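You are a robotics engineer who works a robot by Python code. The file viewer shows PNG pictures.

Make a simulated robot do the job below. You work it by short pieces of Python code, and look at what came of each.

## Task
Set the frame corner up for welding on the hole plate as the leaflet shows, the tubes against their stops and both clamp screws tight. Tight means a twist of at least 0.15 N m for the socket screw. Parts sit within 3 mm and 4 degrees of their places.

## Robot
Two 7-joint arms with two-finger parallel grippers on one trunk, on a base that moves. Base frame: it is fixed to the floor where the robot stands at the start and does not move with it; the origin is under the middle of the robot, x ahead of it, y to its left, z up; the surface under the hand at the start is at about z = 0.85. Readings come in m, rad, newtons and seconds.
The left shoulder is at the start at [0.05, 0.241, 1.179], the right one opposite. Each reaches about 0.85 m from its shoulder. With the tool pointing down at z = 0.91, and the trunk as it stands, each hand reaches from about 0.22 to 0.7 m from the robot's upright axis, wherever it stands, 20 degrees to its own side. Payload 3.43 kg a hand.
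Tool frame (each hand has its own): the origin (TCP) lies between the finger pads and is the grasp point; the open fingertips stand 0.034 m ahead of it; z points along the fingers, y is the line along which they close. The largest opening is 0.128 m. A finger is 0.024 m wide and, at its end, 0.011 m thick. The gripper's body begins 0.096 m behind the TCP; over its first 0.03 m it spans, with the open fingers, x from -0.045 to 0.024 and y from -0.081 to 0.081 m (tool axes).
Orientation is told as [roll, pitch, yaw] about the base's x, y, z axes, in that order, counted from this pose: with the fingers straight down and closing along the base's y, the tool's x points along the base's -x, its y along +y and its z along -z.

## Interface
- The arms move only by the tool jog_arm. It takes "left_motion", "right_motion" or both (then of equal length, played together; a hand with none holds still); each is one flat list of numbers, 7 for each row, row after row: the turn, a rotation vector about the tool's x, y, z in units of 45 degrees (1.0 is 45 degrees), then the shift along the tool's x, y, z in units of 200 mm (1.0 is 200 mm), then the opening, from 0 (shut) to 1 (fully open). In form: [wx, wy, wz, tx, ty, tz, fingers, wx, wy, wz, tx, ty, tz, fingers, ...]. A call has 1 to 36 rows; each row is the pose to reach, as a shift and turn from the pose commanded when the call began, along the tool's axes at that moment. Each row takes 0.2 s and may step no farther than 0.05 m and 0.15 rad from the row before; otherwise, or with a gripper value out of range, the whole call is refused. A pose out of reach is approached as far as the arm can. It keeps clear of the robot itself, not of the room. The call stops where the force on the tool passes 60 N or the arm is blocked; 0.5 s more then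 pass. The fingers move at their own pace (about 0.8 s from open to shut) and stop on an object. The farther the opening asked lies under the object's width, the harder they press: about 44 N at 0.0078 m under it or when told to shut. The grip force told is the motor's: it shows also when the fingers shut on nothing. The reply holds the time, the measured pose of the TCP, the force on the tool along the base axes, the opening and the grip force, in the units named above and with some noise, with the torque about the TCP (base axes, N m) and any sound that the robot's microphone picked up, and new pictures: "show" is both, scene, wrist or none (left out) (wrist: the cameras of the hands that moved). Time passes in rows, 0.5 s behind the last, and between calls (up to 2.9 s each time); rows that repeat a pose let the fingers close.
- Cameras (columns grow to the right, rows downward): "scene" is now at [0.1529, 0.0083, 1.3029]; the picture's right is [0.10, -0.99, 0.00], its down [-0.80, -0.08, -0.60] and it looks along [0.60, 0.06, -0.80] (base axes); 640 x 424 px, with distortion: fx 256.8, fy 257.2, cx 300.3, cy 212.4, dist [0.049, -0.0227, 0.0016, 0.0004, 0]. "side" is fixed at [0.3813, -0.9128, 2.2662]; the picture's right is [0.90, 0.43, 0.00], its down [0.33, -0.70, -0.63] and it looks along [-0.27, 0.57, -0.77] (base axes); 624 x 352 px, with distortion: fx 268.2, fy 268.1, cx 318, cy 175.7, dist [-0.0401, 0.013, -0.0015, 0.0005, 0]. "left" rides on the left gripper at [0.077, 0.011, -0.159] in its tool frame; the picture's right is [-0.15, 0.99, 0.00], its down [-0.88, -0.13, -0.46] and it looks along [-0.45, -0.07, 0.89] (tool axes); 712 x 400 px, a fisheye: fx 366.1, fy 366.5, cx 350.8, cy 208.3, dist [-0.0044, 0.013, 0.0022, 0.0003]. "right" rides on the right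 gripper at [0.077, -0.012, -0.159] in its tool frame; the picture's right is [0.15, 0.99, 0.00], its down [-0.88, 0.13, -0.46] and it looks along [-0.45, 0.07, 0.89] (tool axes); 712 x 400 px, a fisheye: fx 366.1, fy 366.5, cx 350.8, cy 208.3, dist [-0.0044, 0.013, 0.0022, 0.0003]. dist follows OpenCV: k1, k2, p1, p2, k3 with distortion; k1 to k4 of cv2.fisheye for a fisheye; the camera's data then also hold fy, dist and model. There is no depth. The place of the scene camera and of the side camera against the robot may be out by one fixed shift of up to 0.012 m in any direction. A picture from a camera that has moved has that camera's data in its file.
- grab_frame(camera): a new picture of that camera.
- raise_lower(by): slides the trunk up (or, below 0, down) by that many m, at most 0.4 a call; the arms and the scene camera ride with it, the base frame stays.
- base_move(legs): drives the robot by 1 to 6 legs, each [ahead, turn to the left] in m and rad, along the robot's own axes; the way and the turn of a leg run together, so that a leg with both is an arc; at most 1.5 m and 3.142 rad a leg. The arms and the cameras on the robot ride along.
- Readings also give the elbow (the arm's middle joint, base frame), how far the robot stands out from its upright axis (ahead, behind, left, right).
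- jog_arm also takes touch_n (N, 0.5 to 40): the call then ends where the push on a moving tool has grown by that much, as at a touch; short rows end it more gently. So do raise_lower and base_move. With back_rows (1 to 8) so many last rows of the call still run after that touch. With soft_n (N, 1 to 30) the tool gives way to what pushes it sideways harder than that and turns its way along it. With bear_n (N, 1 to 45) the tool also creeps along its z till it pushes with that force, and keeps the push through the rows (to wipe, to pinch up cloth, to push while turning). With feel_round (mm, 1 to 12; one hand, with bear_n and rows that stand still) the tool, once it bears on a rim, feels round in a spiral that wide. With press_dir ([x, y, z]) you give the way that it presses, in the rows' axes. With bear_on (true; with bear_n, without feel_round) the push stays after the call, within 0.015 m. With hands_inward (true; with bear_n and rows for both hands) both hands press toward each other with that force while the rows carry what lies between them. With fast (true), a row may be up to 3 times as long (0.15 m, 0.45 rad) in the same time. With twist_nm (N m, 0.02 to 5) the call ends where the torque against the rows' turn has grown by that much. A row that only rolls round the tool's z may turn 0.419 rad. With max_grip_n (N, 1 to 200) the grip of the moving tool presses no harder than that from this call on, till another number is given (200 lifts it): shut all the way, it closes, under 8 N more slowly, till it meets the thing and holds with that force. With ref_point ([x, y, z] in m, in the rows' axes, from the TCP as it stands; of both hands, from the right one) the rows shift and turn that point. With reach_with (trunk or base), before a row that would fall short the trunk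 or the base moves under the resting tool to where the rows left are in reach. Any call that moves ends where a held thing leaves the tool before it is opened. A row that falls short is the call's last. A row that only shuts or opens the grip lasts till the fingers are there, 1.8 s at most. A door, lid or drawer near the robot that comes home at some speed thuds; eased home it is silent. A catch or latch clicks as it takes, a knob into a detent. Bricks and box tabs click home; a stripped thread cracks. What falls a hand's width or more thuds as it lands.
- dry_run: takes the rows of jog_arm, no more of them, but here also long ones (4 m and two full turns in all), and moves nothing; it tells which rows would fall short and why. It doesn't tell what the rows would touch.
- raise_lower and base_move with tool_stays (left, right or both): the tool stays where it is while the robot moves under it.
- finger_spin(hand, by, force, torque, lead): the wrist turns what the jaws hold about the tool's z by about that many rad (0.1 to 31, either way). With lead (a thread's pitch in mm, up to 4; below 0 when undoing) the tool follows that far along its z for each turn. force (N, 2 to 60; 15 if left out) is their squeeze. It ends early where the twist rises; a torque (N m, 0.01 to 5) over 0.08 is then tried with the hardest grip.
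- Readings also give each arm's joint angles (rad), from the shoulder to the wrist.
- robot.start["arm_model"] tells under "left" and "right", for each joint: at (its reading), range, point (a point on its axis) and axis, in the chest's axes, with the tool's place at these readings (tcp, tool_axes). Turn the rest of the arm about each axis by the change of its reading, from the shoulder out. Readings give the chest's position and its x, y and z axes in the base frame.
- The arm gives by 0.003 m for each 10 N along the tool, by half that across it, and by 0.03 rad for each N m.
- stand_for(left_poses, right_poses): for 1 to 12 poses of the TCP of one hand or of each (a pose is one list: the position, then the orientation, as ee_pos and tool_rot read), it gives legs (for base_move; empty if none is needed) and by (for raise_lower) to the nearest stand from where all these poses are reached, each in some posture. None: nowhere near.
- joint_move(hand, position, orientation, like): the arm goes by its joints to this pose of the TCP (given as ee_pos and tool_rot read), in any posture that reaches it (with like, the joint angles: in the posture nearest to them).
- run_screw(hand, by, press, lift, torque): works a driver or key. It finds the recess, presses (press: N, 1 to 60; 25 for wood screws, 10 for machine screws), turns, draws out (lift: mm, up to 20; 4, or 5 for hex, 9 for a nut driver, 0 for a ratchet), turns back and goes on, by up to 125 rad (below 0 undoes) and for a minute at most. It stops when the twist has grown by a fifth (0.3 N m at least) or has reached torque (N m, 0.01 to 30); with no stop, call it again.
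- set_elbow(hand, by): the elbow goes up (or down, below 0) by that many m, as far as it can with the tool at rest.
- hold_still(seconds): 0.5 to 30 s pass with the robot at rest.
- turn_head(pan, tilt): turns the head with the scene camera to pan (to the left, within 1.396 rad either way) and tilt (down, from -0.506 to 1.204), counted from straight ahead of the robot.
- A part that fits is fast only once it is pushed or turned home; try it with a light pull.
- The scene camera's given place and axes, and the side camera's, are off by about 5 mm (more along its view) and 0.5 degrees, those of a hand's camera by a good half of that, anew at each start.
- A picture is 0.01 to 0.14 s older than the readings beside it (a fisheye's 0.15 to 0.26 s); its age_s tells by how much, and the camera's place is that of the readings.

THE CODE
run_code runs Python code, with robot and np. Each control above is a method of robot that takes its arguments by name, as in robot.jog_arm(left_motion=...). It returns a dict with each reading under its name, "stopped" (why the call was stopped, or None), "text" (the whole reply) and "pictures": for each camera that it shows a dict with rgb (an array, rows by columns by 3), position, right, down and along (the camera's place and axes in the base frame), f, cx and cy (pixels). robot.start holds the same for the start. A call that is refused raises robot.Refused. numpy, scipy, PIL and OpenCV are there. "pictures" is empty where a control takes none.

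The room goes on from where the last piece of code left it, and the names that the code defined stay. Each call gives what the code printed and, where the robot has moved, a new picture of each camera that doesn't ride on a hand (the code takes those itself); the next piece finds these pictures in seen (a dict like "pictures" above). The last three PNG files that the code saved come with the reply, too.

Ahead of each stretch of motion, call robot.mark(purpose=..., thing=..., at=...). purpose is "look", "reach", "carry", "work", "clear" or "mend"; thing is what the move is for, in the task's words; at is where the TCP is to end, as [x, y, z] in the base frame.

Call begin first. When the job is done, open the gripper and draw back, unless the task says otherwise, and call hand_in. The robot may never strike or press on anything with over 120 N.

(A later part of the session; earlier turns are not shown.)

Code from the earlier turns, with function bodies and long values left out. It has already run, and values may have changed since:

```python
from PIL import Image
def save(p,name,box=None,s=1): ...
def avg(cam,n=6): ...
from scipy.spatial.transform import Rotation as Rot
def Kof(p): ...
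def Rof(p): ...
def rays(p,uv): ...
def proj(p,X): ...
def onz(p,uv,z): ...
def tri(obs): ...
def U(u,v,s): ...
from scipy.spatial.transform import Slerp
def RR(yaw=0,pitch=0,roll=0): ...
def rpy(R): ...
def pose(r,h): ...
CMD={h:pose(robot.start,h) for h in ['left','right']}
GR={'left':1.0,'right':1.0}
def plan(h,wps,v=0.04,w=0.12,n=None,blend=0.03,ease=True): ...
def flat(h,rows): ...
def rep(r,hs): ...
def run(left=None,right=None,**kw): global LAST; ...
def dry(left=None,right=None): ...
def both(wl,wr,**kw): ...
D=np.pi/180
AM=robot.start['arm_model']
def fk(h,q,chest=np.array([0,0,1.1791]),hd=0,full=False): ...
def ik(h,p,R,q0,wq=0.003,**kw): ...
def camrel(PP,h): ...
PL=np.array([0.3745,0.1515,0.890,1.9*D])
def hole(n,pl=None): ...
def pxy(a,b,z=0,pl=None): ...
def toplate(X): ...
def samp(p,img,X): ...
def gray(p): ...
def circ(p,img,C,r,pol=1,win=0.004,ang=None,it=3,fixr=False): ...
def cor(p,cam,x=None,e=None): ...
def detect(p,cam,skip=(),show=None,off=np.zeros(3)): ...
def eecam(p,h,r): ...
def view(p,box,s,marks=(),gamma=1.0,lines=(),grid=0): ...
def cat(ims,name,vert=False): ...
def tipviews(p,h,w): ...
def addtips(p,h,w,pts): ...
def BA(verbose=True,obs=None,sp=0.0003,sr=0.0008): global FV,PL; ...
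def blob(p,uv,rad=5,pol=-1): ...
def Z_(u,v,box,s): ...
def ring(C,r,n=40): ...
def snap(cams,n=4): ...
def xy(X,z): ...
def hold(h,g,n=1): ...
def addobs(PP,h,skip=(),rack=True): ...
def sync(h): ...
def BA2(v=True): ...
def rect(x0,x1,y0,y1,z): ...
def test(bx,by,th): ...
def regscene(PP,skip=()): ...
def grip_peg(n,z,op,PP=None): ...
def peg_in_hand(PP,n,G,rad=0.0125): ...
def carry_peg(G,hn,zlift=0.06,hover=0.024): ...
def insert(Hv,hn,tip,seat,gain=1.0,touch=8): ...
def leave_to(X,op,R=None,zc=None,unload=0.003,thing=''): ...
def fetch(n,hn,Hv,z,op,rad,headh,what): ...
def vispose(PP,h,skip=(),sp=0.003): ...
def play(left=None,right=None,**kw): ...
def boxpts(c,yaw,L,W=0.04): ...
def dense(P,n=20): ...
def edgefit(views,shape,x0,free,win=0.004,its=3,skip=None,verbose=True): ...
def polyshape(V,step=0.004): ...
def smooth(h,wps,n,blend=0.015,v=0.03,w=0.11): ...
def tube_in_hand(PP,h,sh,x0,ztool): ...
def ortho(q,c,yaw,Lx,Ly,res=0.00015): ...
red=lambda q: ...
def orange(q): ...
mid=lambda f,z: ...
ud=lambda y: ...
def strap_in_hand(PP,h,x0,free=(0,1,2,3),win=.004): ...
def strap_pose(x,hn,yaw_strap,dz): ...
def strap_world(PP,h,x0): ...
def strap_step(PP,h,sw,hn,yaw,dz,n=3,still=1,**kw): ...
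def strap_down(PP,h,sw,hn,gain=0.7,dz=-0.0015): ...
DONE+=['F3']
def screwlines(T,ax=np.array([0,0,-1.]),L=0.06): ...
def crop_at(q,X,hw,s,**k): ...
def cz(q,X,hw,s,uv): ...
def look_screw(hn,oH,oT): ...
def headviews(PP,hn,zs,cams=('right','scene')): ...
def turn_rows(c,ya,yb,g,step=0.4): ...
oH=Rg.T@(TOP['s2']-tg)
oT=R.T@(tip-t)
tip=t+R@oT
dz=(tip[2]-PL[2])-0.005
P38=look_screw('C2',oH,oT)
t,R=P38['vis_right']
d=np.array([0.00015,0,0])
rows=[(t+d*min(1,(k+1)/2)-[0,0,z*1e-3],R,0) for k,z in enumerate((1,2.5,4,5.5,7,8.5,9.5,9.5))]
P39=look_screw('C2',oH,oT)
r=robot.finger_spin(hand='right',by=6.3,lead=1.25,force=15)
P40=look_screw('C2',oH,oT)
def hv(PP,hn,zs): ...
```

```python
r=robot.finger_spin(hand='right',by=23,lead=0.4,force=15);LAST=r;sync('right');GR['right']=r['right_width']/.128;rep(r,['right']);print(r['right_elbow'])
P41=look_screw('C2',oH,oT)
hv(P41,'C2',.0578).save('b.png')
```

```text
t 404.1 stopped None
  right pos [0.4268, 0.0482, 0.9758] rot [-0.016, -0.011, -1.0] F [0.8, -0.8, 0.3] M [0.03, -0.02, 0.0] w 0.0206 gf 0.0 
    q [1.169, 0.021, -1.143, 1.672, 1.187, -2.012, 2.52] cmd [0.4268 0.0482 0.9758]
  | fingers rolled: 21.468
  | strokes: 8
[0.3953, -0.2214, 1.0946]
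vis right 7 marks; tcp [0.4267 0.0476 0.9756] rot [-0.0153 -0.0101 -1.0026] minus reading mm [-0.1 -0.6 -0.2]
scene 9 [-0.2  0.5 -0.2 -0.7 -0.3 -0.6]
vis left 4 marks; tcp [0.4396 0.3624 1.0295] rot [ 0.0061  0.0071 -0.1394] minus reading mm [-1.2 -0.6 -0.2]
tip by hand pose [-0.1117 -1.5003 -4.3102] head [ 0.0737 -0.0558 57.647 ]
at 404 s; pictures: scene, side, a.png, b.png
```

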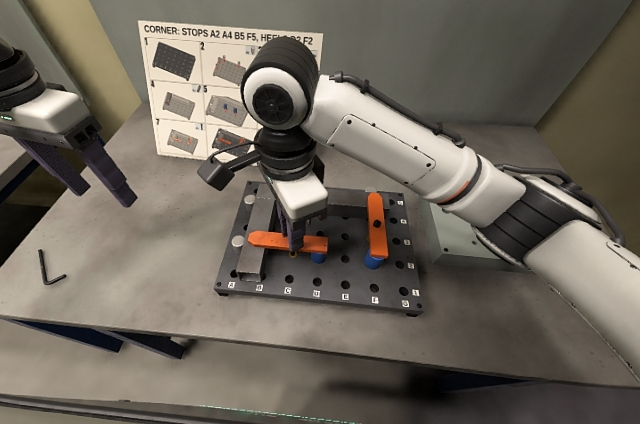

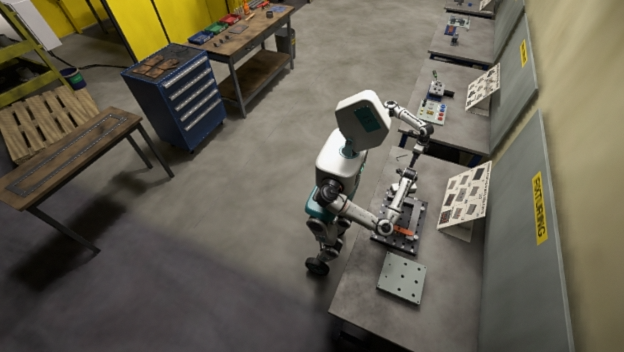

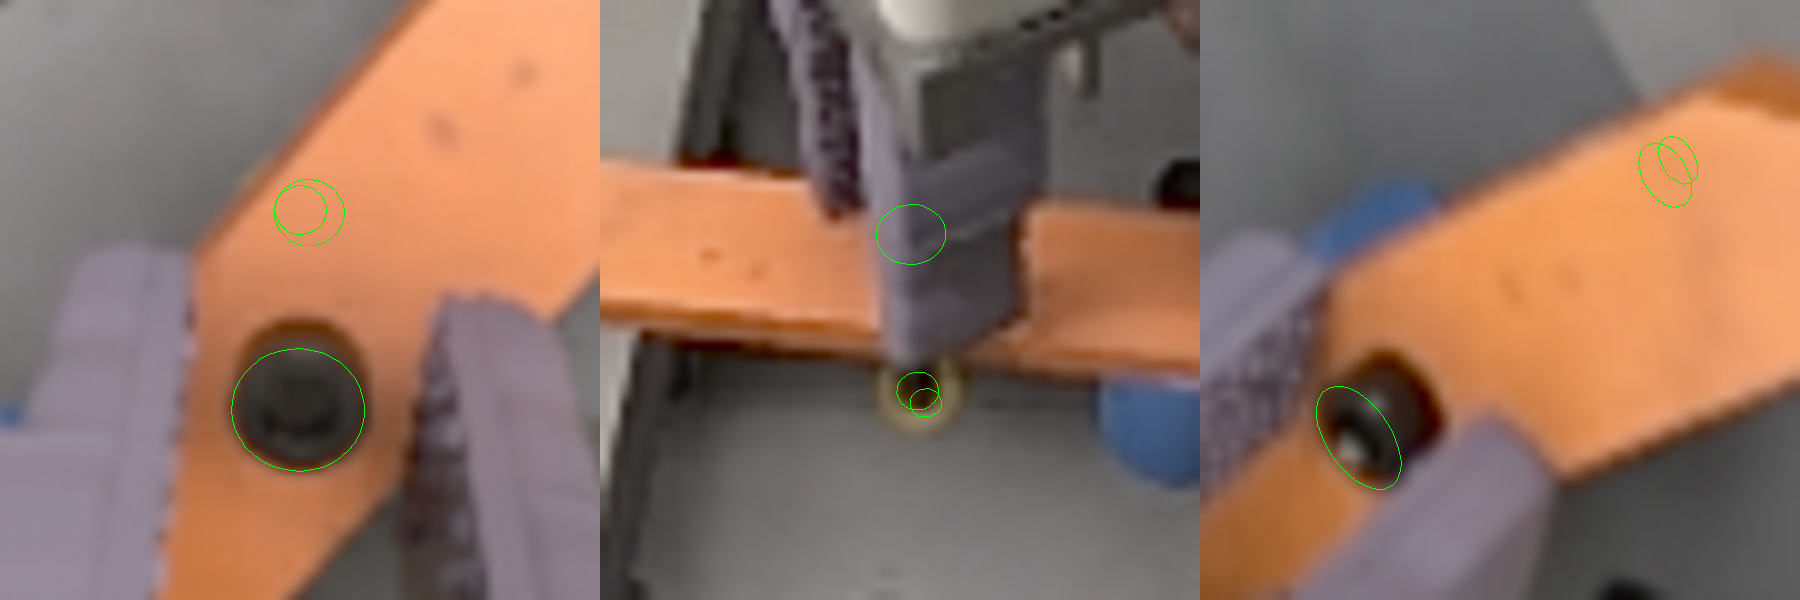

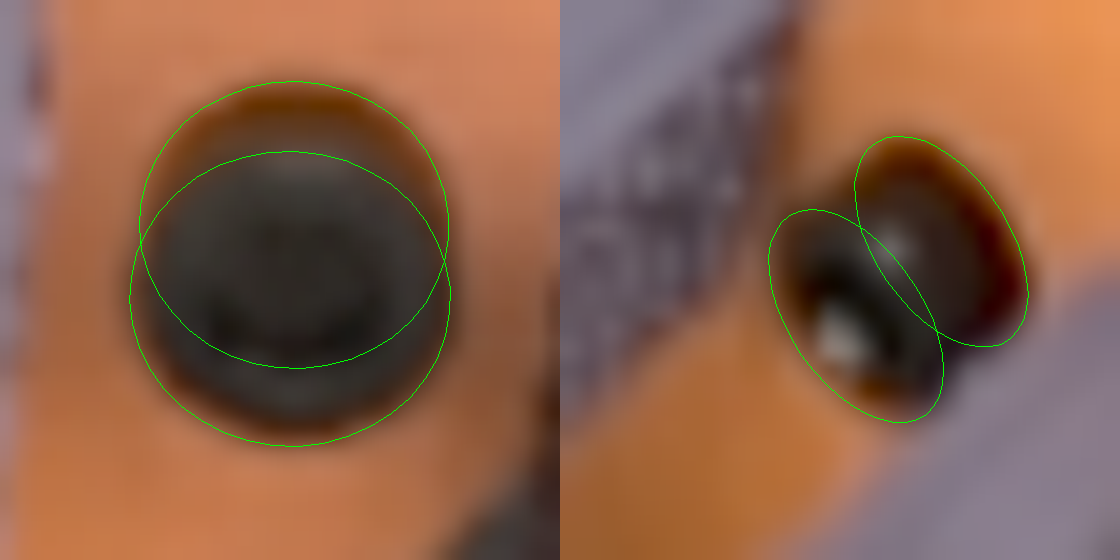

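```python
import inspect
print(DONE, CMD, GR)
P42=snap(['scene','left','right','side'],4)
Image.fromarray(P42['scene']['rgb']).resize((1280,848),Image.BICUBIC).save('a.png')
cat([Image.fromarray(P42['left']['rgb']),Image.fromarray(P42['right']['rgb'])],'b.png',True)
Image.fromarray(P42['side']['rgb']).resize((1248,704),Image.BICUBIC).save('c.png')
print(LAST['text'])
```

```text
['A2', 'A4', 'B5', 'F5', 'B1', 'B2', 'B3', 'B4', 'C4', 'D4', 'E4', 'F4', 'D2', 'F2', 'F3'] {'left': (array([0.44, 0.36, 1.03]), array([[-0.9903,  0.1392,  0.    ],
       [ 0.1392,  0.9903,  0.    ],
       [ 0.    ,  0.    , -1.    ]])), 'right': (array([0.4268, 0.0482, 0.9758]), array([[-0.5403,  0.8415, -0.0075],
       [ 0.8414,  0.5401, -0.0179],
       [-0.011 , -0.016 , -0.9998]]))} {'left': 0.625, 'right': 0.1609375}
time_s: 404.1
left_ee_pos: [0.4408, 0.363, 1.0297]
left_tool_rot: [0.006, 0.007, -0.139]
left_force: [0.5, 0.2, -0.4]
left_mean force: [-0.07, -0.25, 0.12]
left_moment: [0.03, -0.03, 0.0]
left_width: 0.0794
left_grasp_force: 0.1
left_joint angles: [1.653, 1.246, -1.48, 1.943, 1.655, -1.724, 0.525]
left_elbow: [0.1962, 0.5282, 1.2179]
right_ee_pos: [0.4268, 0.0482, 0.9758]
right_tool_rot: [-0.016, -0.011, -1.0]
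right_force: [0.8, -0.8, 0.3]
right_mean force: [-0.26, -0.04, -0.02]
right_moment: [0.03, -0.02, 0.0]
right_width: 0.0206
right_grasp_force: 0.0
right_joint angles: [1.169, 0.021, -1.143, 1.672, 1.187, -2.012, 2.52]
right_elbow: [0.3953, -0.2214, 1.0946]
trunk travel left (down, up): [-0.381, 0.02]
robot x, y, heading: [0.0456, -0.0043, 0.038]
stands out: [0.454, 0.28, 0.592, 0.3]
chest position: [0.048, -0.0046, 1.2079]
chest axes: [[0.9993, 0.0374, 0.0], [-0.0374, 0.9993, 0.0], [0.0, 0.0, 1.0]]
head pan, tilt: [0.099, 0.929]
fingers rolled: 21.468
strokes: 8
at 404 s; pictures: a.png, b.png, c.png
```

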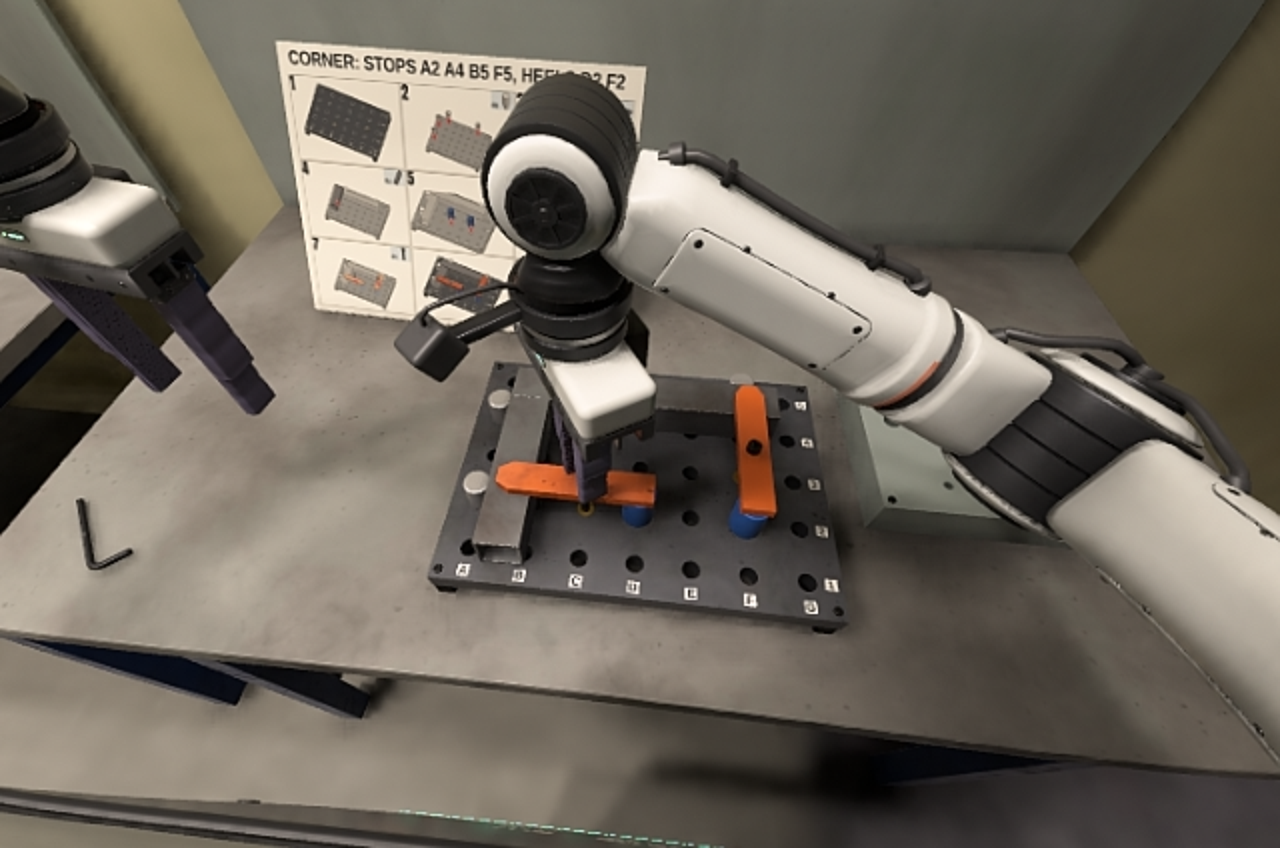

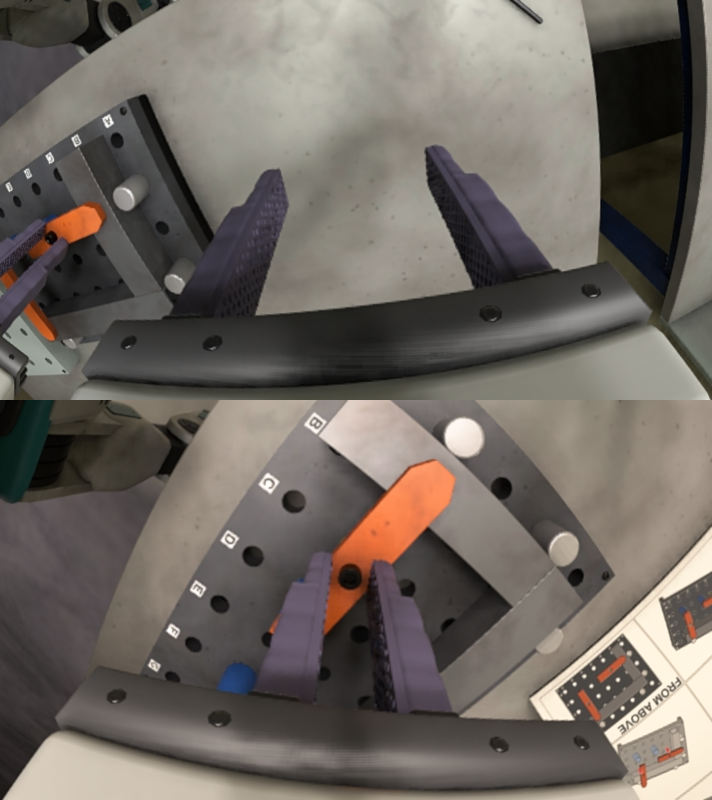

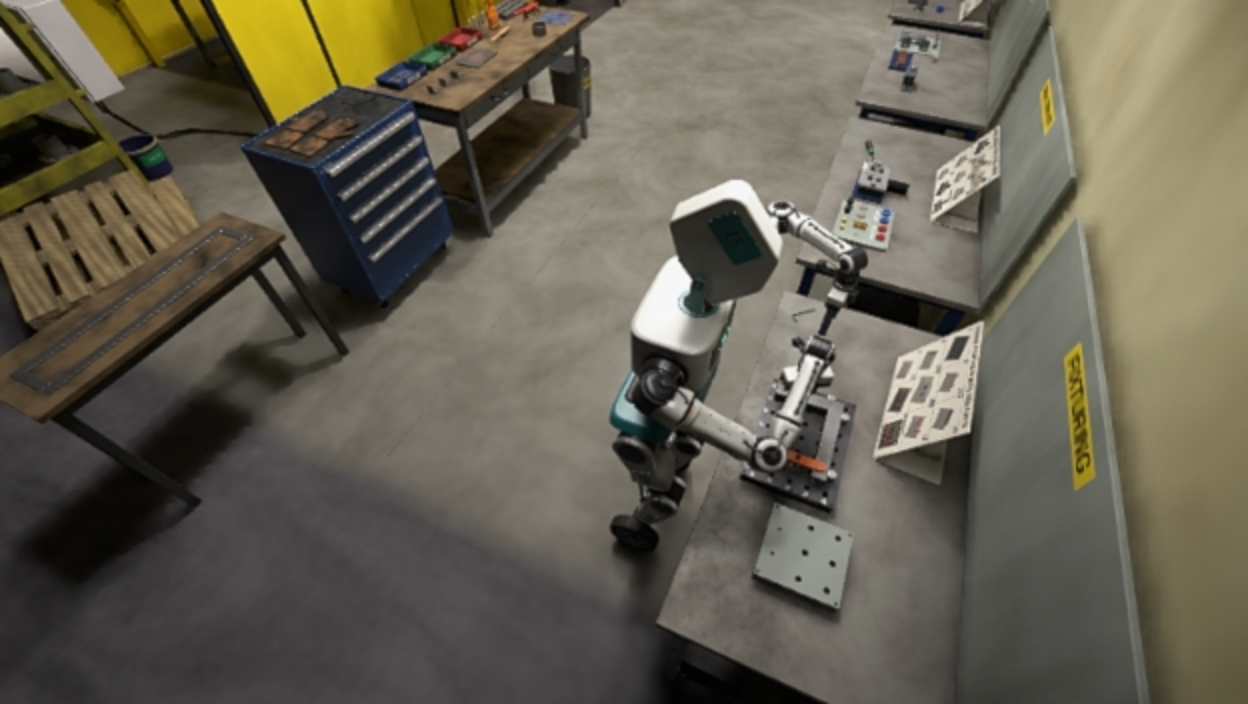

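```python
SK=DONE+['C2']
qs=regscene(P42,SK)
vispose(P42,'left',SK); vispose(P42,'right',SK)
ql=cor(P42['left'],'left')
cat([view(qs,(25,238,85,298),12),view(ql,(490,0,560,50),10)],'a.png')
```

```text
scene 9 [-0.2  0.5 -0.2 -0.7 -0.3 -0.7]
vis left 5 marks; tcp [0.4396 0.3625 1.0297] rot [ 0.0063  0.0068 -0.1394] minus reading mm [-1.2 -0.5  0. ]
vis right 7 marks; tcp [0.4267 0.0476 0.9756] rot [-0.0153 -0.0101 -1.0025] minus reading mm [-0.1 -0.6 -0.2]
at 404 s; pictures: a.png
```

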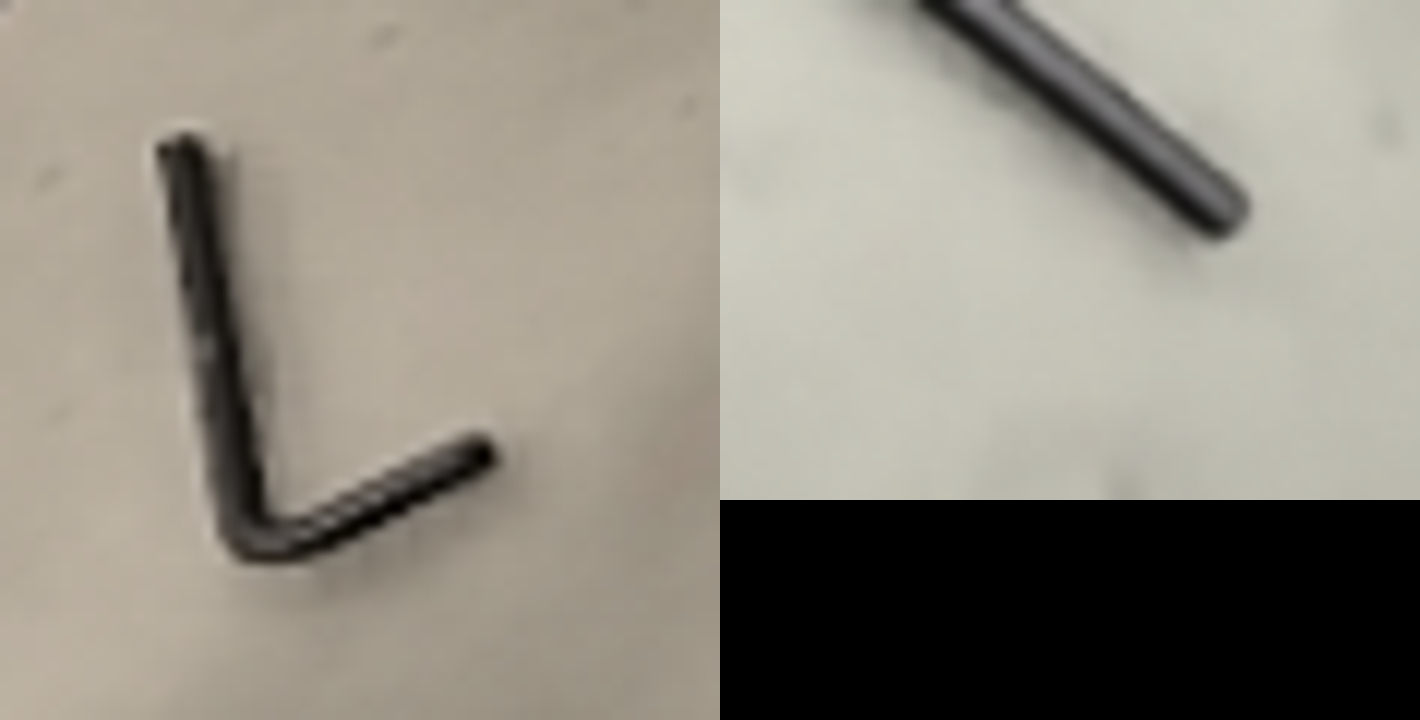

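```python
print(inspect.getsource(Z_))
b1=(25,238,85,298);b2=(490,0,560,50)
zk=0.854
e1=Z_(179,138,b1,12); e1b=Z_(238,500,b1,12); s1=Z_(490,448,b1,12); s1b=Z_(320,529,b1,12)
for n,u in [('end',e1),('near bend',e1b),('short end',s1),('short near',s1b)]: print(n,onz(qs,[u],zk)[0])
e2=Z_(1236-720,224,b2,10); e2b=Z_(962-720,2,b2,10)
A=onz(ql,[e2,e2b],zk);print('left',A,np.degrees(np.arctan2(*(A[0]-A[1])[[1,0]])))
print(tri([(qs,e1),(ql,e2)]))
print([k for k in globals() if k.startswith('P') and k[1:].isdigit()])
for nm in ['P1','P4','P34','P41']:
    print(nm,list(globals()[nm].keys()))
```

```text
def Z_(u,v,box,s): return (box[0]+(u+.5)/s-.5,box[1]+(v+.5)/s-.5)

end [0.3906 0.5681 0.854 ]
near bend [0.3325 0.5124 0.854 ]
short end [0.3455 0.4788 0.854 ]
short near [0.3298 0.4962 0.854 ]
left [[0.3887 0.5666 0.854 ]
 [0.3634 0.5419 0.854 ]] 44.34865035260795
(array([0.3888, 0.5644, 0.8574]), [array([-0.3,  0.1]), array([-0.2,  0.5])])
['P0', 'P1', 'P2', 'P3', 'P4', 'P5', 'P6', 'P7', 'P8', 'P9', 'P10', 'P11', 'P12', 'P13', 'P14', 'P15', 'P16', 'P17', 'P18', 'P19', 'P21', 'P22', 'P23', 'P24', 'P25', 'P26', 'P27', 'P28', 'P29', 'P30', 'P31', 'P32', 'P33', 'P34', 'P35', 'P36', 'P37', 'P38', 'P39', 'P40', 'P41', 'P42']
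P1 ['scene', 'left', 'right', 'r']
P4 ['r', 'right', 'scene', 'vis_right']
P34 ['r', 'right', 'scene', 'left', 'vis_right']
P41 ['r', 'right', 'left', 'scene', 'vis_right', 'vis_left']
at 404 s; pictures: none, as the robot has not moved
```

```python
print(np.array(AM['left']['range']).T);print(np.array(AM['right']['range']).T)
ka=np.array([np.cos(44.2*D),np.sin(44.2*D),0]);kb=np.array([ka[1],-ka[0],0])
KE=np.array([0.3888,0.5665,0.854]);KC=KE-0.092*ka
print('corner',KC)
ch=np.array(LAST['chest position']);hd=0.038
qL=np.array(LAST['left_joint angles']);qR=np.array(LAST['right_joint angles'])
gp=KC+0.076*ka; gp[2]=0.886
qg,e=ik('left',gp,RR(44.2*D),qL,chest=ch,hd=hd);print('pick',qg,e)
def HO(P,phi,tilt):
    """key frame at handover: P = point on the long leg in the left pads; left z heading phi, tilted down by tilt"""
    zl=np.array([np.cos(phi)*np.cos(tilt),np.sin(phi)*np.cos(tilt),-np.sin(tilt)])
    yl=np.array([np.sin(phi),-np.cos(phi),0]);xl=np.cross(yl,zl)
    RL=np.c_[xl,yl,zl];pl=P-0.031*zl
    RRt=np.c_[yl,-zl,-xl]
    if np.linalg.det(RRt)<0: RRt=np.c_[yl,zl,-xl]
    pr=P+xl*(0.026+0.034)
    return pl,RL,pr,RRt
def marg(h,q):
    lo,hi=np.array(AM[h]['range']).T;return np.minimum(q-lo,hi-q)
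for P in [(0.45,0.08,1.03),(0.42,0.08,1.03),(0.45,0.03,1.03),(0.48,0.08,1.03)]:
  for phi in (-90,-70,-50):
    for tilt in (0,20,35):
        pl,RL,pr,Rr=HO(np.array(P),phi*D,tilt*D)
        # follow the path for the left
        q=qg.copy()
        for s in np.linspace(0,1,6)[1:]:
            Rm=Slerp([0,1],Rot.from_matrix([RR(44.2*D),RL]))(s).as_matrix()
            q,e1=ik('left',gp*(1-s)+pl*s,Rm,q,chest=ch,hd=hd)
        q2,e2=ik('right',pr,Rr,np.array([1.3,0.3,-1.3,1.6,1.4,-1.8,1.0]),chest=ch,hd=hd)
        print(P,phi,tilt,'L',np.round(q,2),round(e1,3),round(marg('left',q).min(),2),'R',np.round(q2,2),round(e2,3),round(marg('right',q2).min(),2),np.round(rpy(Rr)/D))
```

```text
[[-1.1519 -0.27   -2.5656  0.0349 -2.8623 -2.0071 -3.002 ]
 [ 2.9671  2.5656  2.5656  2.5133  2.8623  2.0071  3.002 ]]
[[-1.1519 -0.27   -2.5656  0.0349 -2.8623 -2.0071 -3.002 ]
 [ 2.9671  2.5656  2.5656  2.5133  2.8623  2.0071  3.002 ]]
corner [0.3228 0.5024 0.854 ]
pick [ 1.4362  1.5975 -1.7109  1.6788  1.5441 -1.2974  0.8181] 2.8100457202594986e-05
(0.45, 0.08, 1.03) -90 0 L [ 0.76  1.06 -1.11  1.77  2.85 -0.96  1.35] 0.0 0.01 R [ 1.57 -0.05 -1.19  1.43  1.52 -1.95  1.51] 0.0 0.06 [0. 0. 0.]
(0.45, 0.08, 1.03) -90 20 L [ 1.33  1.15 -1.57  1.92  2.65 -0.81  1.68] 0.0 0.21 R [ 1.4   0.22 -1.05  1.75  1.51 -1.72  1.51] 0.0 0.29 [20.  0.  0.]
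(0.45, 0.08, 1.03) -90 35 L [ 1.5   1.1  -1.57  1.98  2.3  -0.88  2.11] 0.0 0.53 R [ 1.22  0.41 -0.95  1.93  1.5  -1.52  1.43] 0.0 0.49 [35.  0.  0.]
(0.45, 0.08, 1.03) -70 0 L [ 0.29  1.17 -0.75  2.11  2.85 -0.49  1.27] 0.0 0.01 R [ 1.57 -0.05 -1.19  1.43  1.52 -1.95  1.17] 0.0 0.06 [ 0.  0. 20.]
(0.45, 0.08, 1.03) -70 20 L [ 1.39  1.32 -1.71  2.25  2.42 -0.32  1.97] 0.0 0.26 R [ 1.42  0.19 -1.05  1.61  1.6  -1.75  1.09] 0.0 0.25 [20.  0. 20.]
(0.45, 0.08, 1.03) -70 35 L [ 1.54  1.23 -1.63  2.28  1.82 -0.58  2.75] 0.0 0.23 R [ 1.26  0.33 -0.95  1.68  1.67 -1.6   0.97] 0.0 0.4 [35.  0. 20.]
(0.45, 0.08, 1.03) -50 0 L [ 2.13  1.7  -2.56  2.5   2.85 -0.09  1.45] 0.089 0.01 R [ 1.58 -0.05 -1.19  1.43  1.52 -1.94  0.82] 0.0 0.06 [ 0.  0. 40.]
(0.45, 0.08, 1.03) -50 20 L [ 1.94  1.24 -2.41  2.5   2.77  0.33  1.75] 0.008 0.01 R [ 1.44  0.11 -1.06  1.43  1.65 -1.83  0.68] 0.0 0.17 [20.  0. 40.]
(0.45, 0.08, 1.03) -50 35 L [ 2.36  1.14 -2.56  2.35  1.83 -0.21  2.99] 0.056 0.01 R [ 1.31  0.19 -0.96  1.38  1.76 -1.77  0.55] 0.0 0.23 [35.  0. 40.]
(0.42, 0.08, 1.03) -90 0 L [ 0.67  1.12 -1.06  1.88  2.85 -0.92  1.32] 0.0 0.01 R [ 1.56 -0.05 -1.18  1.54  1.55 -1.96  1.62] 0.0 0.05 [0. 0. 0.]
(0.42, 0.08, 1.03) -90 20 L [ 1.34  1.22 -1.6   2.04  2.64 -0.77  1.67] 0.0 0.22 R [ 1.39  0.23 -1.05  1.86  1.51 -1.73  1.61] 0.0 0.28 [20.  0.  0.]
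(0.42, 0.08, 1.03) -90 35 L [ 1.51  1.17 -1.58  2.1   2.27 -0.84  2.15] 0.0 0.41 R [ 1.2   0.41 -0.94  2.04  1.48 -1.52  1.52] 0.0 0.48 [35.  0.  0.]
(0.42, 0.08, 1.03) -70 0 L [ 0.09  1.2  -0.61  2.2   2.85 -0.48  1.23] 0.0 0.01 R [ 1.56 -0.05 -1.19  1.54  1.55 -1.96  1.27] 0.0 0.05 [ 0.  0. 20.]
(0.42, 0.08, 1.03) -70 20 L [ 1.41  1.39 -1.75  2.35  2.38 -0.29  1.99] 0.0 0.16 R [ 1.4   0.2  -1.05  1.72  1.61 -1.75  1.19] 0.0 0.26 [20.  0. 20.]
(0.42, 0.08, 1.03) -70 35 L [ 1.53  1.3  -1.63  2.39  1.75 -0.57  2.82] 0.0 0.13 R [ 1.24  0.36 -0.95  1.8   1.67 -1.59  1.06] 0.0 0.42 [35.  0. 20.]
(0.42, 0.08, 1.03) -50 0 L [ 2.07  1.81 -2.56  2.5   2.85 -0.2   1.36] 0.084 0.01 R [ 1.57 -0.05 -1.19  1.54  1.55 -1.95  0.92] 0.0 0.05 [ 0.  0. 40.]
(0.42, 0.08, 1.03) -50 20 L [ 1.85  1.32 -2.37  2.5   2.66  0.25  1.76] 0.03 0.01 R [ 1.42  0.13 -1.05  1.56  1.67 -1.82  0.78] 0.0 0.18 [20.  0. 40.]
(0.42, 0.08, 1.03) -50 35 L [ 2.36  1.35 -2.56  2.46  1.71 -0.33  2.99] 0.063 0.01 R [ 1.28  0.22 -0.96  1.53  1.77 -1.75  0.65] 0.0 0.26 [35.  0. 40.]
(0.45, 0.03, 1.03) -90 0 L [ 0.85  0.97 -1.22  1.82  2.85 -0.81  1.35] 0.0 0.01 R [ 1.55  0.1  -1.17  1.6   1.56 -1.97  1.53] 0.0 0.04 [0. 0. 0.]
(0.45, 0.03, 1.03) -90 20 L [ 1.32  1.03 -1.55  1.96  2.56 -0.69  1.79] 0.0 0.3 R [ 1.38  0.37 -1.02  1.86  1.57 -1.73  1.48] 0.0 0.28 [20.  0.  0.]
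(0.45, 0.03, 1.03) -90 35 L [ 1.5   0.97 -1.57  2.    2.19 -0.78  2.27] 0.0 0.51 R [ 1.19  0.56 -0.9   2.    1.58 -1.52  1.36] 0.0 0.49 [35.  0.  0.]
(0.45, 0.03, 1.03) -70 0 L [ 0.5   1.08 -0.99  2.15  2.85 -0.32  1.25] 0.0 0.01 R [ 1.55  0.1  -1.17  1.6   1.56 -1.97  1.18] 0.0 0.04 [ 0.  0. 20.]
(0.45, 0.03, 1.03) -70 20 L [ 1.64  1.14 -1.99  2.28  2.26 -0.11  2.2 ] 0.0 0.23 R [ 1.39  0.33 -1.02  1.72  1.65 -1.78  1.06] 0.0 0.23 [20.  0. 20.]
(0.45, 0.03, 1.03) -70 35 L [ 2.1   0.94 -2.27  2.29  1.77 -0.23  2.99] 0.001 0.01 R [ 1.23  0.47 -0.91  1.75  1.73 -1.63  0.92] 0.0 0.37 [35.  0. 20.]
(0.45, 0.03, 1.03) -50 0 L [ 0.11  0.97 -0.79  2.39  2.71  0.18  1.14] 0.0 0.12 R [ 1.55  0.1  -1.17  1.6   1.56 -1.97  0.83] 0.0 0.04 [ 0.  0. 40.]
(0.45, 0.03, 1.03) -50 20 L [ 1.92  0.93 -2.4   2.5   2.73  0.6   1.93] 0.01 0.01 R [ 1.41  0.25 -1.03  1.55  1.69 -1.86  0.67] 0.0 0.15 [20.  0. 40.]
(0.45, 0.03, 1.03) -50 35 L [ 2.39  0.74 -2.56  2.28  2.13 -0.02  2.99] 0.07 0.01 R [ 1.29  0.32 -0.93  1.47  1.8  -1.81  0.53] 0.0 0.2 [35.  0. 40.]
(0.48, 0.08, 1.03) -90 0 L [ 0.84  0.99 -1.15  1.65  2.85 -1.    1.37] 0.0 0.01 R [ 1.58 -0.07 -1.19  1.31  1.48 -1.94  1.4 ] 0.0 0.07 [0. 0. 0.]
(0.48, 0.08, 1.03) -90 20 L [ 1.33  1.07 -1.54  1.8   2.65 -0.87  1.68] 0.0 0.21 R [ 1.42  0.21 -1.06  1.64  1.5  -1.71  1.41] 0.0 0.3 [20.  0.  0.]
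(0.48, 0.08, 1.03) -90 35 L [ 1.49  1.03 -1.55  1.86  2.32 -0.92  2.07] 0.0 0.54 R [ 1.24  0.39 -0.95  1.81  1.51 -1.51  1.34] 0.0 0.5 [35.  0.  0.]
(0.48, 0.08, 1.03) -70 0 L [ 0.45  1.12 -0.86  2.01  2.85 -0.52  1.3 ] 0.0 0.01 R [ 1.59 -0.06 -1.2   1.31  1.49 -1.93  1.05] 0.0 0.07 [ 0.  0. 20.]
(0.48, 0.08, 1.03) -70 20 L [ 1.38  1.25 -1.67  2.14  2.46 -0.36  1.96] 0.0 0.37 R [ 1.44  0.17 -1.06  1.48  1.59 -1.75  0.99] 0.0 0.25 [20.  0. 20.]
(0.48, 0.08, 1.03) -70 35 L [ 1.55  1.17 -1.63  2.17  1.9  -0.6   2.67] 0.0 0.33 R [ 1.28  0.3  -0.95  1.54  1.67 -1.62  0.88] 0.0 0.39 [35.  0. 20.]
(0.48, 0.08, 1.03) -50 0 L [ 0.04  1.05 -0.59  2.3   2.83 -0.01  1.15] 0.0 0.03 R [ 1.59 -0.06 -1.21  1.31  1.5  -1.93  0.71] 0.0 0.08 [ 0.  0. 40.]
(0.48, 0.08, 1.03) -50 20 L [ 1.96  1.16 -2.4   2.44  2.76  0.33  1.83] 0.0 0.08 R [ 1.47  0.08 -1.06  1.29  1.63 -1.84  0.57] 0.0 0.17 [20.  0. 40.]
(0.48, 0.08, 1.03) -50 35 L [ 2.34  1.   -2.56  2.27  1.92 -0.14  2.99] 0.046 0.01 R [ 1.35  0.15 -0.96  1.22  1.74 -1.8   0.45] 0.0 0.21 [35.  0. 40.]
at 404 s; pictures: none, as the robot has not moved
```

```python
HP=np.array([0.46,0.11,1.02]);HPHI=-97*D;HT=30*D
pl,RL,pr,Rr=HO(HP,HPHI,HT);xl=RL[:,0]
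prw=pr+0.072*xl
print(pl,pr,prw,np.round(rpy(RL)/D),np.round(rpy(Rr)/D))
print(ik('right',prw,Rr,np.array([1.3,0.3,-1.0,1.6,1.4,-1.6,1.5]),chest=ch,hd=hd))
print(ik('right',pr,Rr,np.array([1.3,0.3,-1.0,1.6,1.4,-1.6,1.5]),chest=ch,hd=hd))
print(ik('left',pl,RL,np.array([1.5,1.1,-1.57,1.98,2.3,-0.88,2.0]),chest=ch,hd=hd))
CMD['left']=P42['vis_left'];CMD['right']=P42['vis_right']
Rk=RR(44.2*D)
pre=gp.copy();pre[2]=0.907
wl=[(np.array([gp[0]+0.005,gp[1]-0.02,0.96]),Rk,0.03),(pre,Rk,0.026)]
p0,R0r=CMD['right']
wr=[(p0+[0,0,0.03],R0r,0.0206),(prw,Rr,0.03)]
rl=smooth('left',wl,15,blend=0.03);rr=smooth('right',wr,15,blend=0.012)
rl+=rl[-1:];rr+=rr[-1:]
for a in rr[:6]: print(a[0],np.round(rpy(a[1])/D,1))
def steps(h,rows):
    P_=[CMD[h][0]]+[a[0] for a in rows];R_=[CMD[h][1]]+[a[1] for a in rows]
    print(h,'max step',max(np.linalg.norm(P_[i+1]-P_[i]) for i in range(len(rows))),max(Rot.from_matrix(R_[i].T@R_[i+1]).magnitude() for i in range(len(rows))))
steps('left',rl);steps('right',rr)
dry(left=rl,right=rr)
```

```text
[0.4633 0.1366 1.0355] [0.4563 0.0802 1.072 ] [0.452  0.0445 1.1343] [ 0. 60. 83.] [30.  0. -7.]
(array([ 1.379 ,  0.3183, -0.9069,  1.8703,  1.5222, -1.6751,  1.6322]), np.float64(1.6403729705684537e-05))
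(array([ 1.2737,  0.2607, -1.0148,  1.8485,  1.3708, -1.5727,  1.6125]), np.float64(1.622300400873865e-05))
(array([ 1.402 ,  1.0783, -1.5263,  1.7779,  2.4868, -1.0612,  1.7819]), np.float64(3.0075205380798007e-05))
[0.4267 0.0476 0.9779] [ -0.9  -0.6 -57.4]
[0.4267 0.0476 0.9864] [ -0.9  -0.6 -57.4]
[0.4269 0.0476 1.0023] [ -0.7  -0.5 -57.1]
[0.4289 0.0473 1.0167] [  1.6   0.6 -53.2]
[0.4314 0.047  1.0299] [  4.7   1.6 -48.1]
[0.434  0.0467 1.0431] [  7.9   2.4 -42.9]
left max step 0.023436837529063656 0.10634429103456586
right max step 0.01591724739396483 0.10784982019026085
dry: every row is in reach
at 404 s; pictures: scene, side
```

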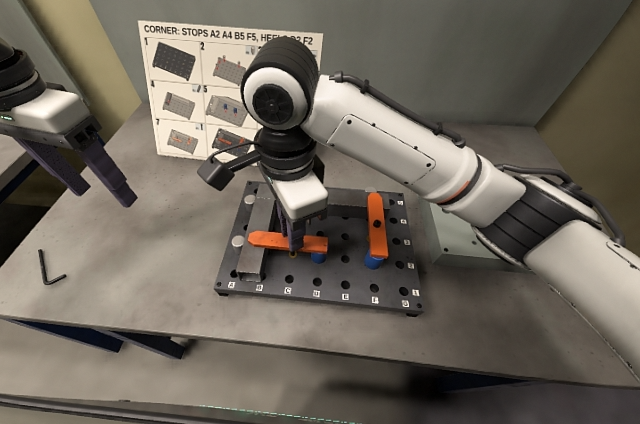

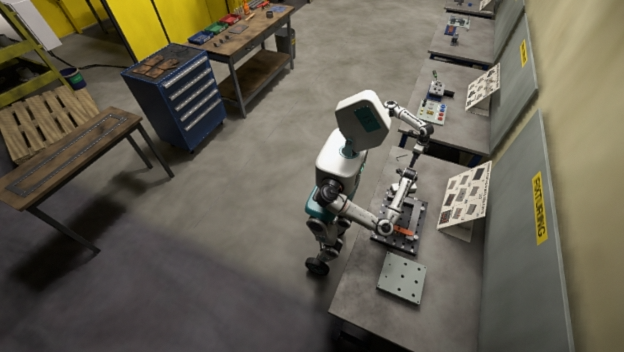

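```python
robot.mark(purpose='reach',thing='hex key',at=[float(x) for x in gp])
r=run(left=rl,right=rr)
P43=snap(['scene','left','right'],4)
print(r['chest position'],r['robot x, y, heading'],r['right_elbow'],r['left_elbow'])
vispose(P43,'right',SK);vispose(P43,'left',SK)
ql=cor(P43['left'],'left')
def keyline(C,a,b,L=0.092,S=0.034): return [np.linspace(C+L*a,C,20),np.linspace(C,C+S*b,10)]
view(ql,(0,0,712,400),2,lines=keyline(KC,ka,kb)).save('a.png')
```

```text
t 407.6 stopped None
  left pos [0.3786, 0.5559, 0.9071] rot [-0.002, 0.006, 0.771] F [-1.5, 0.5, 0.3] M [-0.01, 0.0, 0.01] w 0.0264 gf 0.0 
    q [1.398, 1.607, -1.621, 1.679, 1.557, -1.351, 0.806] cmd [0.3773 0.5553 0.907 ]
  right pos [0.453, 0.0442, 1.1339] rot [0.524, 0.004, -0.124] F [0.1, -0.2, 0.0] M [-0.01, 0.03, 0.01] w 0.03 gf 0.0 
    q [1.44, 0.361, -0.995, 1.869, 1.573, -1.588, 1.634] cmd [0.452  0.0445 1.1343]
  | left joints allow a turn about the tool's z of: [3.665, -2.094]
  | right joints allow a turn about the tool's z of: [1.396, -4.538]
[0.0475, -0.0054, 1.2121] [0.0456, -0.0043, 0.038] [0.4078, -0.3299, 1.1833] [0.0912, 0.5476, 1.2099]
vis right 12 marks; tcp [0.4534 0.0453 1.1346] rot [ 0.5246  0.0033 -0.1227] minus reading mm [0.4 1.1 0.7]
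no marks seen
vis left 0 marks; tcp [0.3786 0.5559 0.9071] rot [-0.002  0.006  0.771] minus reading mm [0. 0. 0.]
at 408 s; pictures: scene, side, a.png
```

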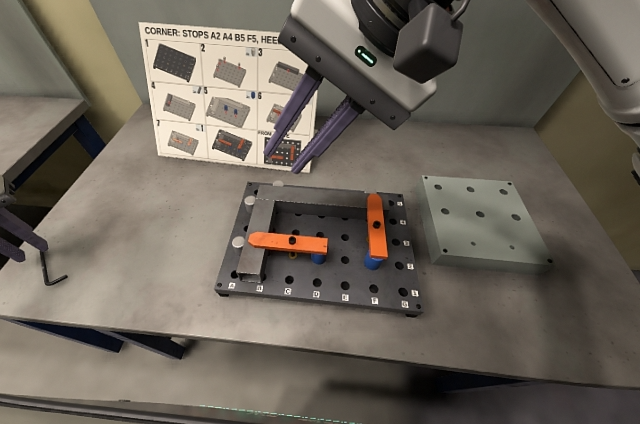

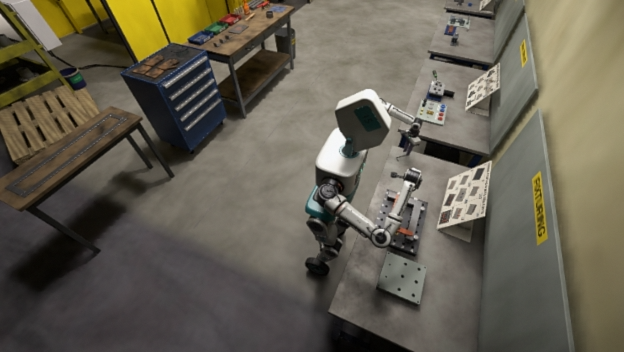

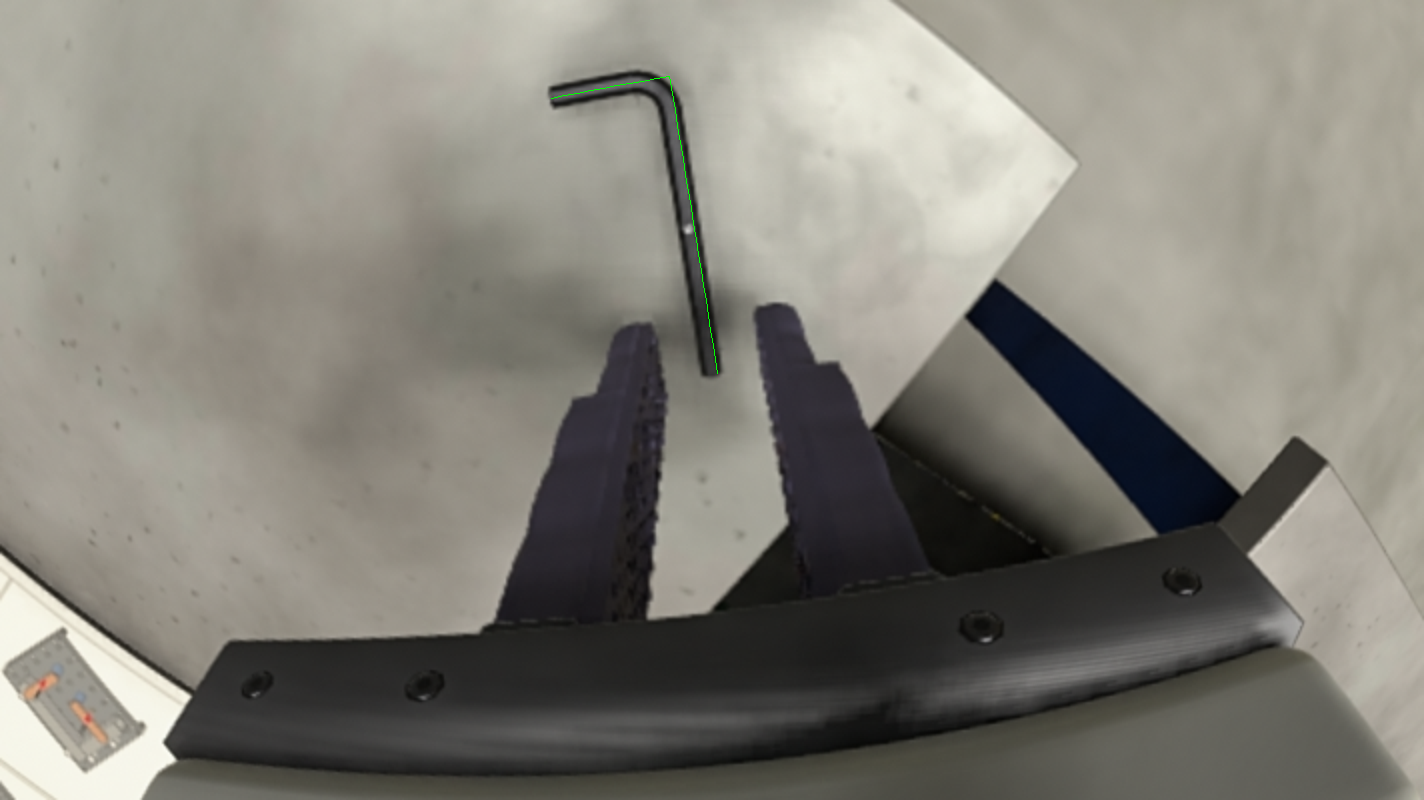

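```python
from scipy.ndimage import map_coordinates
def barline(q,A,B,side,ts,half=0.009,img=None):
    """centre and width of a dark bar across 'side' at fractions ts from A to B"""
    img=gray(q) if img is None else img;out=[]
    for t in ts:
        X=A+(B-A)*t;o=np.linspace(-half,half,181);uv=proj(q,X+o[:,None]*side)
        g=map_coordinates(img,[uv[:,1],uv[:,0]],order=1);d=np.gradient(g)
        i=np.argmin(d);j=np.argmax(d)
        f=lambda k,sg:(lambda w,ix:(o[ix]*w).sum()/w.sum())(*(lambda ix:(np.clip(sg*d[ix],0,None)**2,ix))(np.arange(max(0,k-8),min(181,k+9))))
        a,b=f(i,-1),f(j,1);out.append((X+side*(a+b)/2,b-a))
    return np.array([x for x,w in out]),np.array([w for x,w in out])
Xl,wl_=barline(ql,KC,KE,kb,np.linspace(.2,.95,12));print(np.round(wl_*1e3,1))
Xs,ws_=barline(ql,KC,KC+0.034*kb,ka,np.linspace(.45,.9,5));print(np.round(ws_*1e3,1))
c=Xl.mean(0);a=np.linalg.svd(Xl-c)[2][0];a*=np.sign(a@ka);print('dir',np.degrees(np.arctan2(a[1],a[0])))
C2_=c+a*((Xs.mean(0)-c)@a);print('corner',C2_)
box=(260,20,400,200)
view(ql,box,6,lines=keyline(C2_,a,np.array([a[1],-a[0],0]))).save('a.png')
t,R=P43['left']['tcp'];print('tool frame corner',R.T@(C2_-t),'dir',R.T@a)
```

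```text
[6.6 6.6 6.8 6.8 6.7 6.6 6.6 6.5 6.4 6.4 6.5 6.7]
[6.5 6.7 6.5 6.4 6.6]
dir 43.96362031917382
corner [0.3237 0.5011 0.854 ]
tool frame corner [ 0.0773 -0.0009  0.0536] dir [-1.     -0.0037 -0.006 ]
at 408 s; pictures: a.png
```

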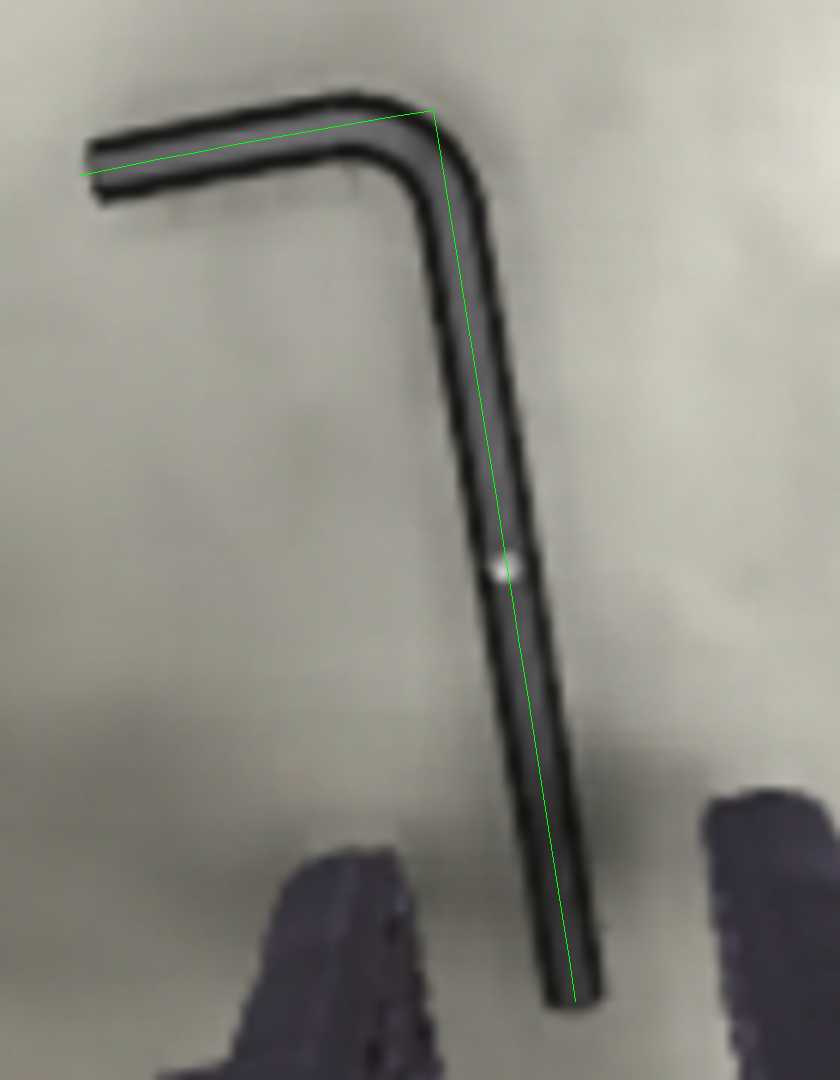

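```python
KEY0=dict(C=C2_.copy(),a=a.copy())   # the key's place on the bench, as the left hand reads it
CMD['left']=P43['left']['tcp'];p0,Rq=CMD['left']
Rk=RR(44.0*D);tg=C2_+0.0765*a
dz=np.cumsum([3,5,5,3.5,2,1,1,1,1,1,1,1,1])*1e-3
rows=[]
for i,d in enumerate(dz):
    f=min(1,(i+1)/3)
    rows.append((np.r_[p0[:2]*(1-f)+tg[:2]*f,p0[2]-d],Slerp([0,1],Rot.from_matrix([Rq,Rk]))(f).as_matrix(),(0.026-0.008*min(1,(i+1)/4))/.128))
robot.mark(purpose='reach',thing='hex key',at=[float(tg[0]),float(tg[1]),0.886])
r=run(left=rows,touch_n=3)
P44=snap(['left'],3);ql=cor(P44['left'],'left')
view(ql,(200,0,500,300),3,lines=keyline(C2_,a,np.array([a[1],-a[0],0]))).save('a.png')
```

```text
t 410.5 stopped stopped in row 12 (left hand): the force on the tool changed by as much as was asked; the commanded pose now lies on the row's line, as far along as the tool got
  left pos [0.378, 0.5536, 0.8842] rot [0.001, -0.004, 0.77] F [0.3, 0.5, 0.6] M [-0.02, 0.02, 0.0] w 0.0179 gf 0.1 
    q [1.354, 1.592, -1.649, 1.677, 1.538, -1.276, 0.824] cmd [0.378  0.5536 0.8842]
  | left joints allow a turn about the tool's z of: [3.84, -2.094]
  | stopped in row 12 (left hand): the force on the tool changed by as much as was asked; the commanded pose now lies on the row's line, as far along as the tool got
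at 411 s; pictures: scene, side, a.png
```

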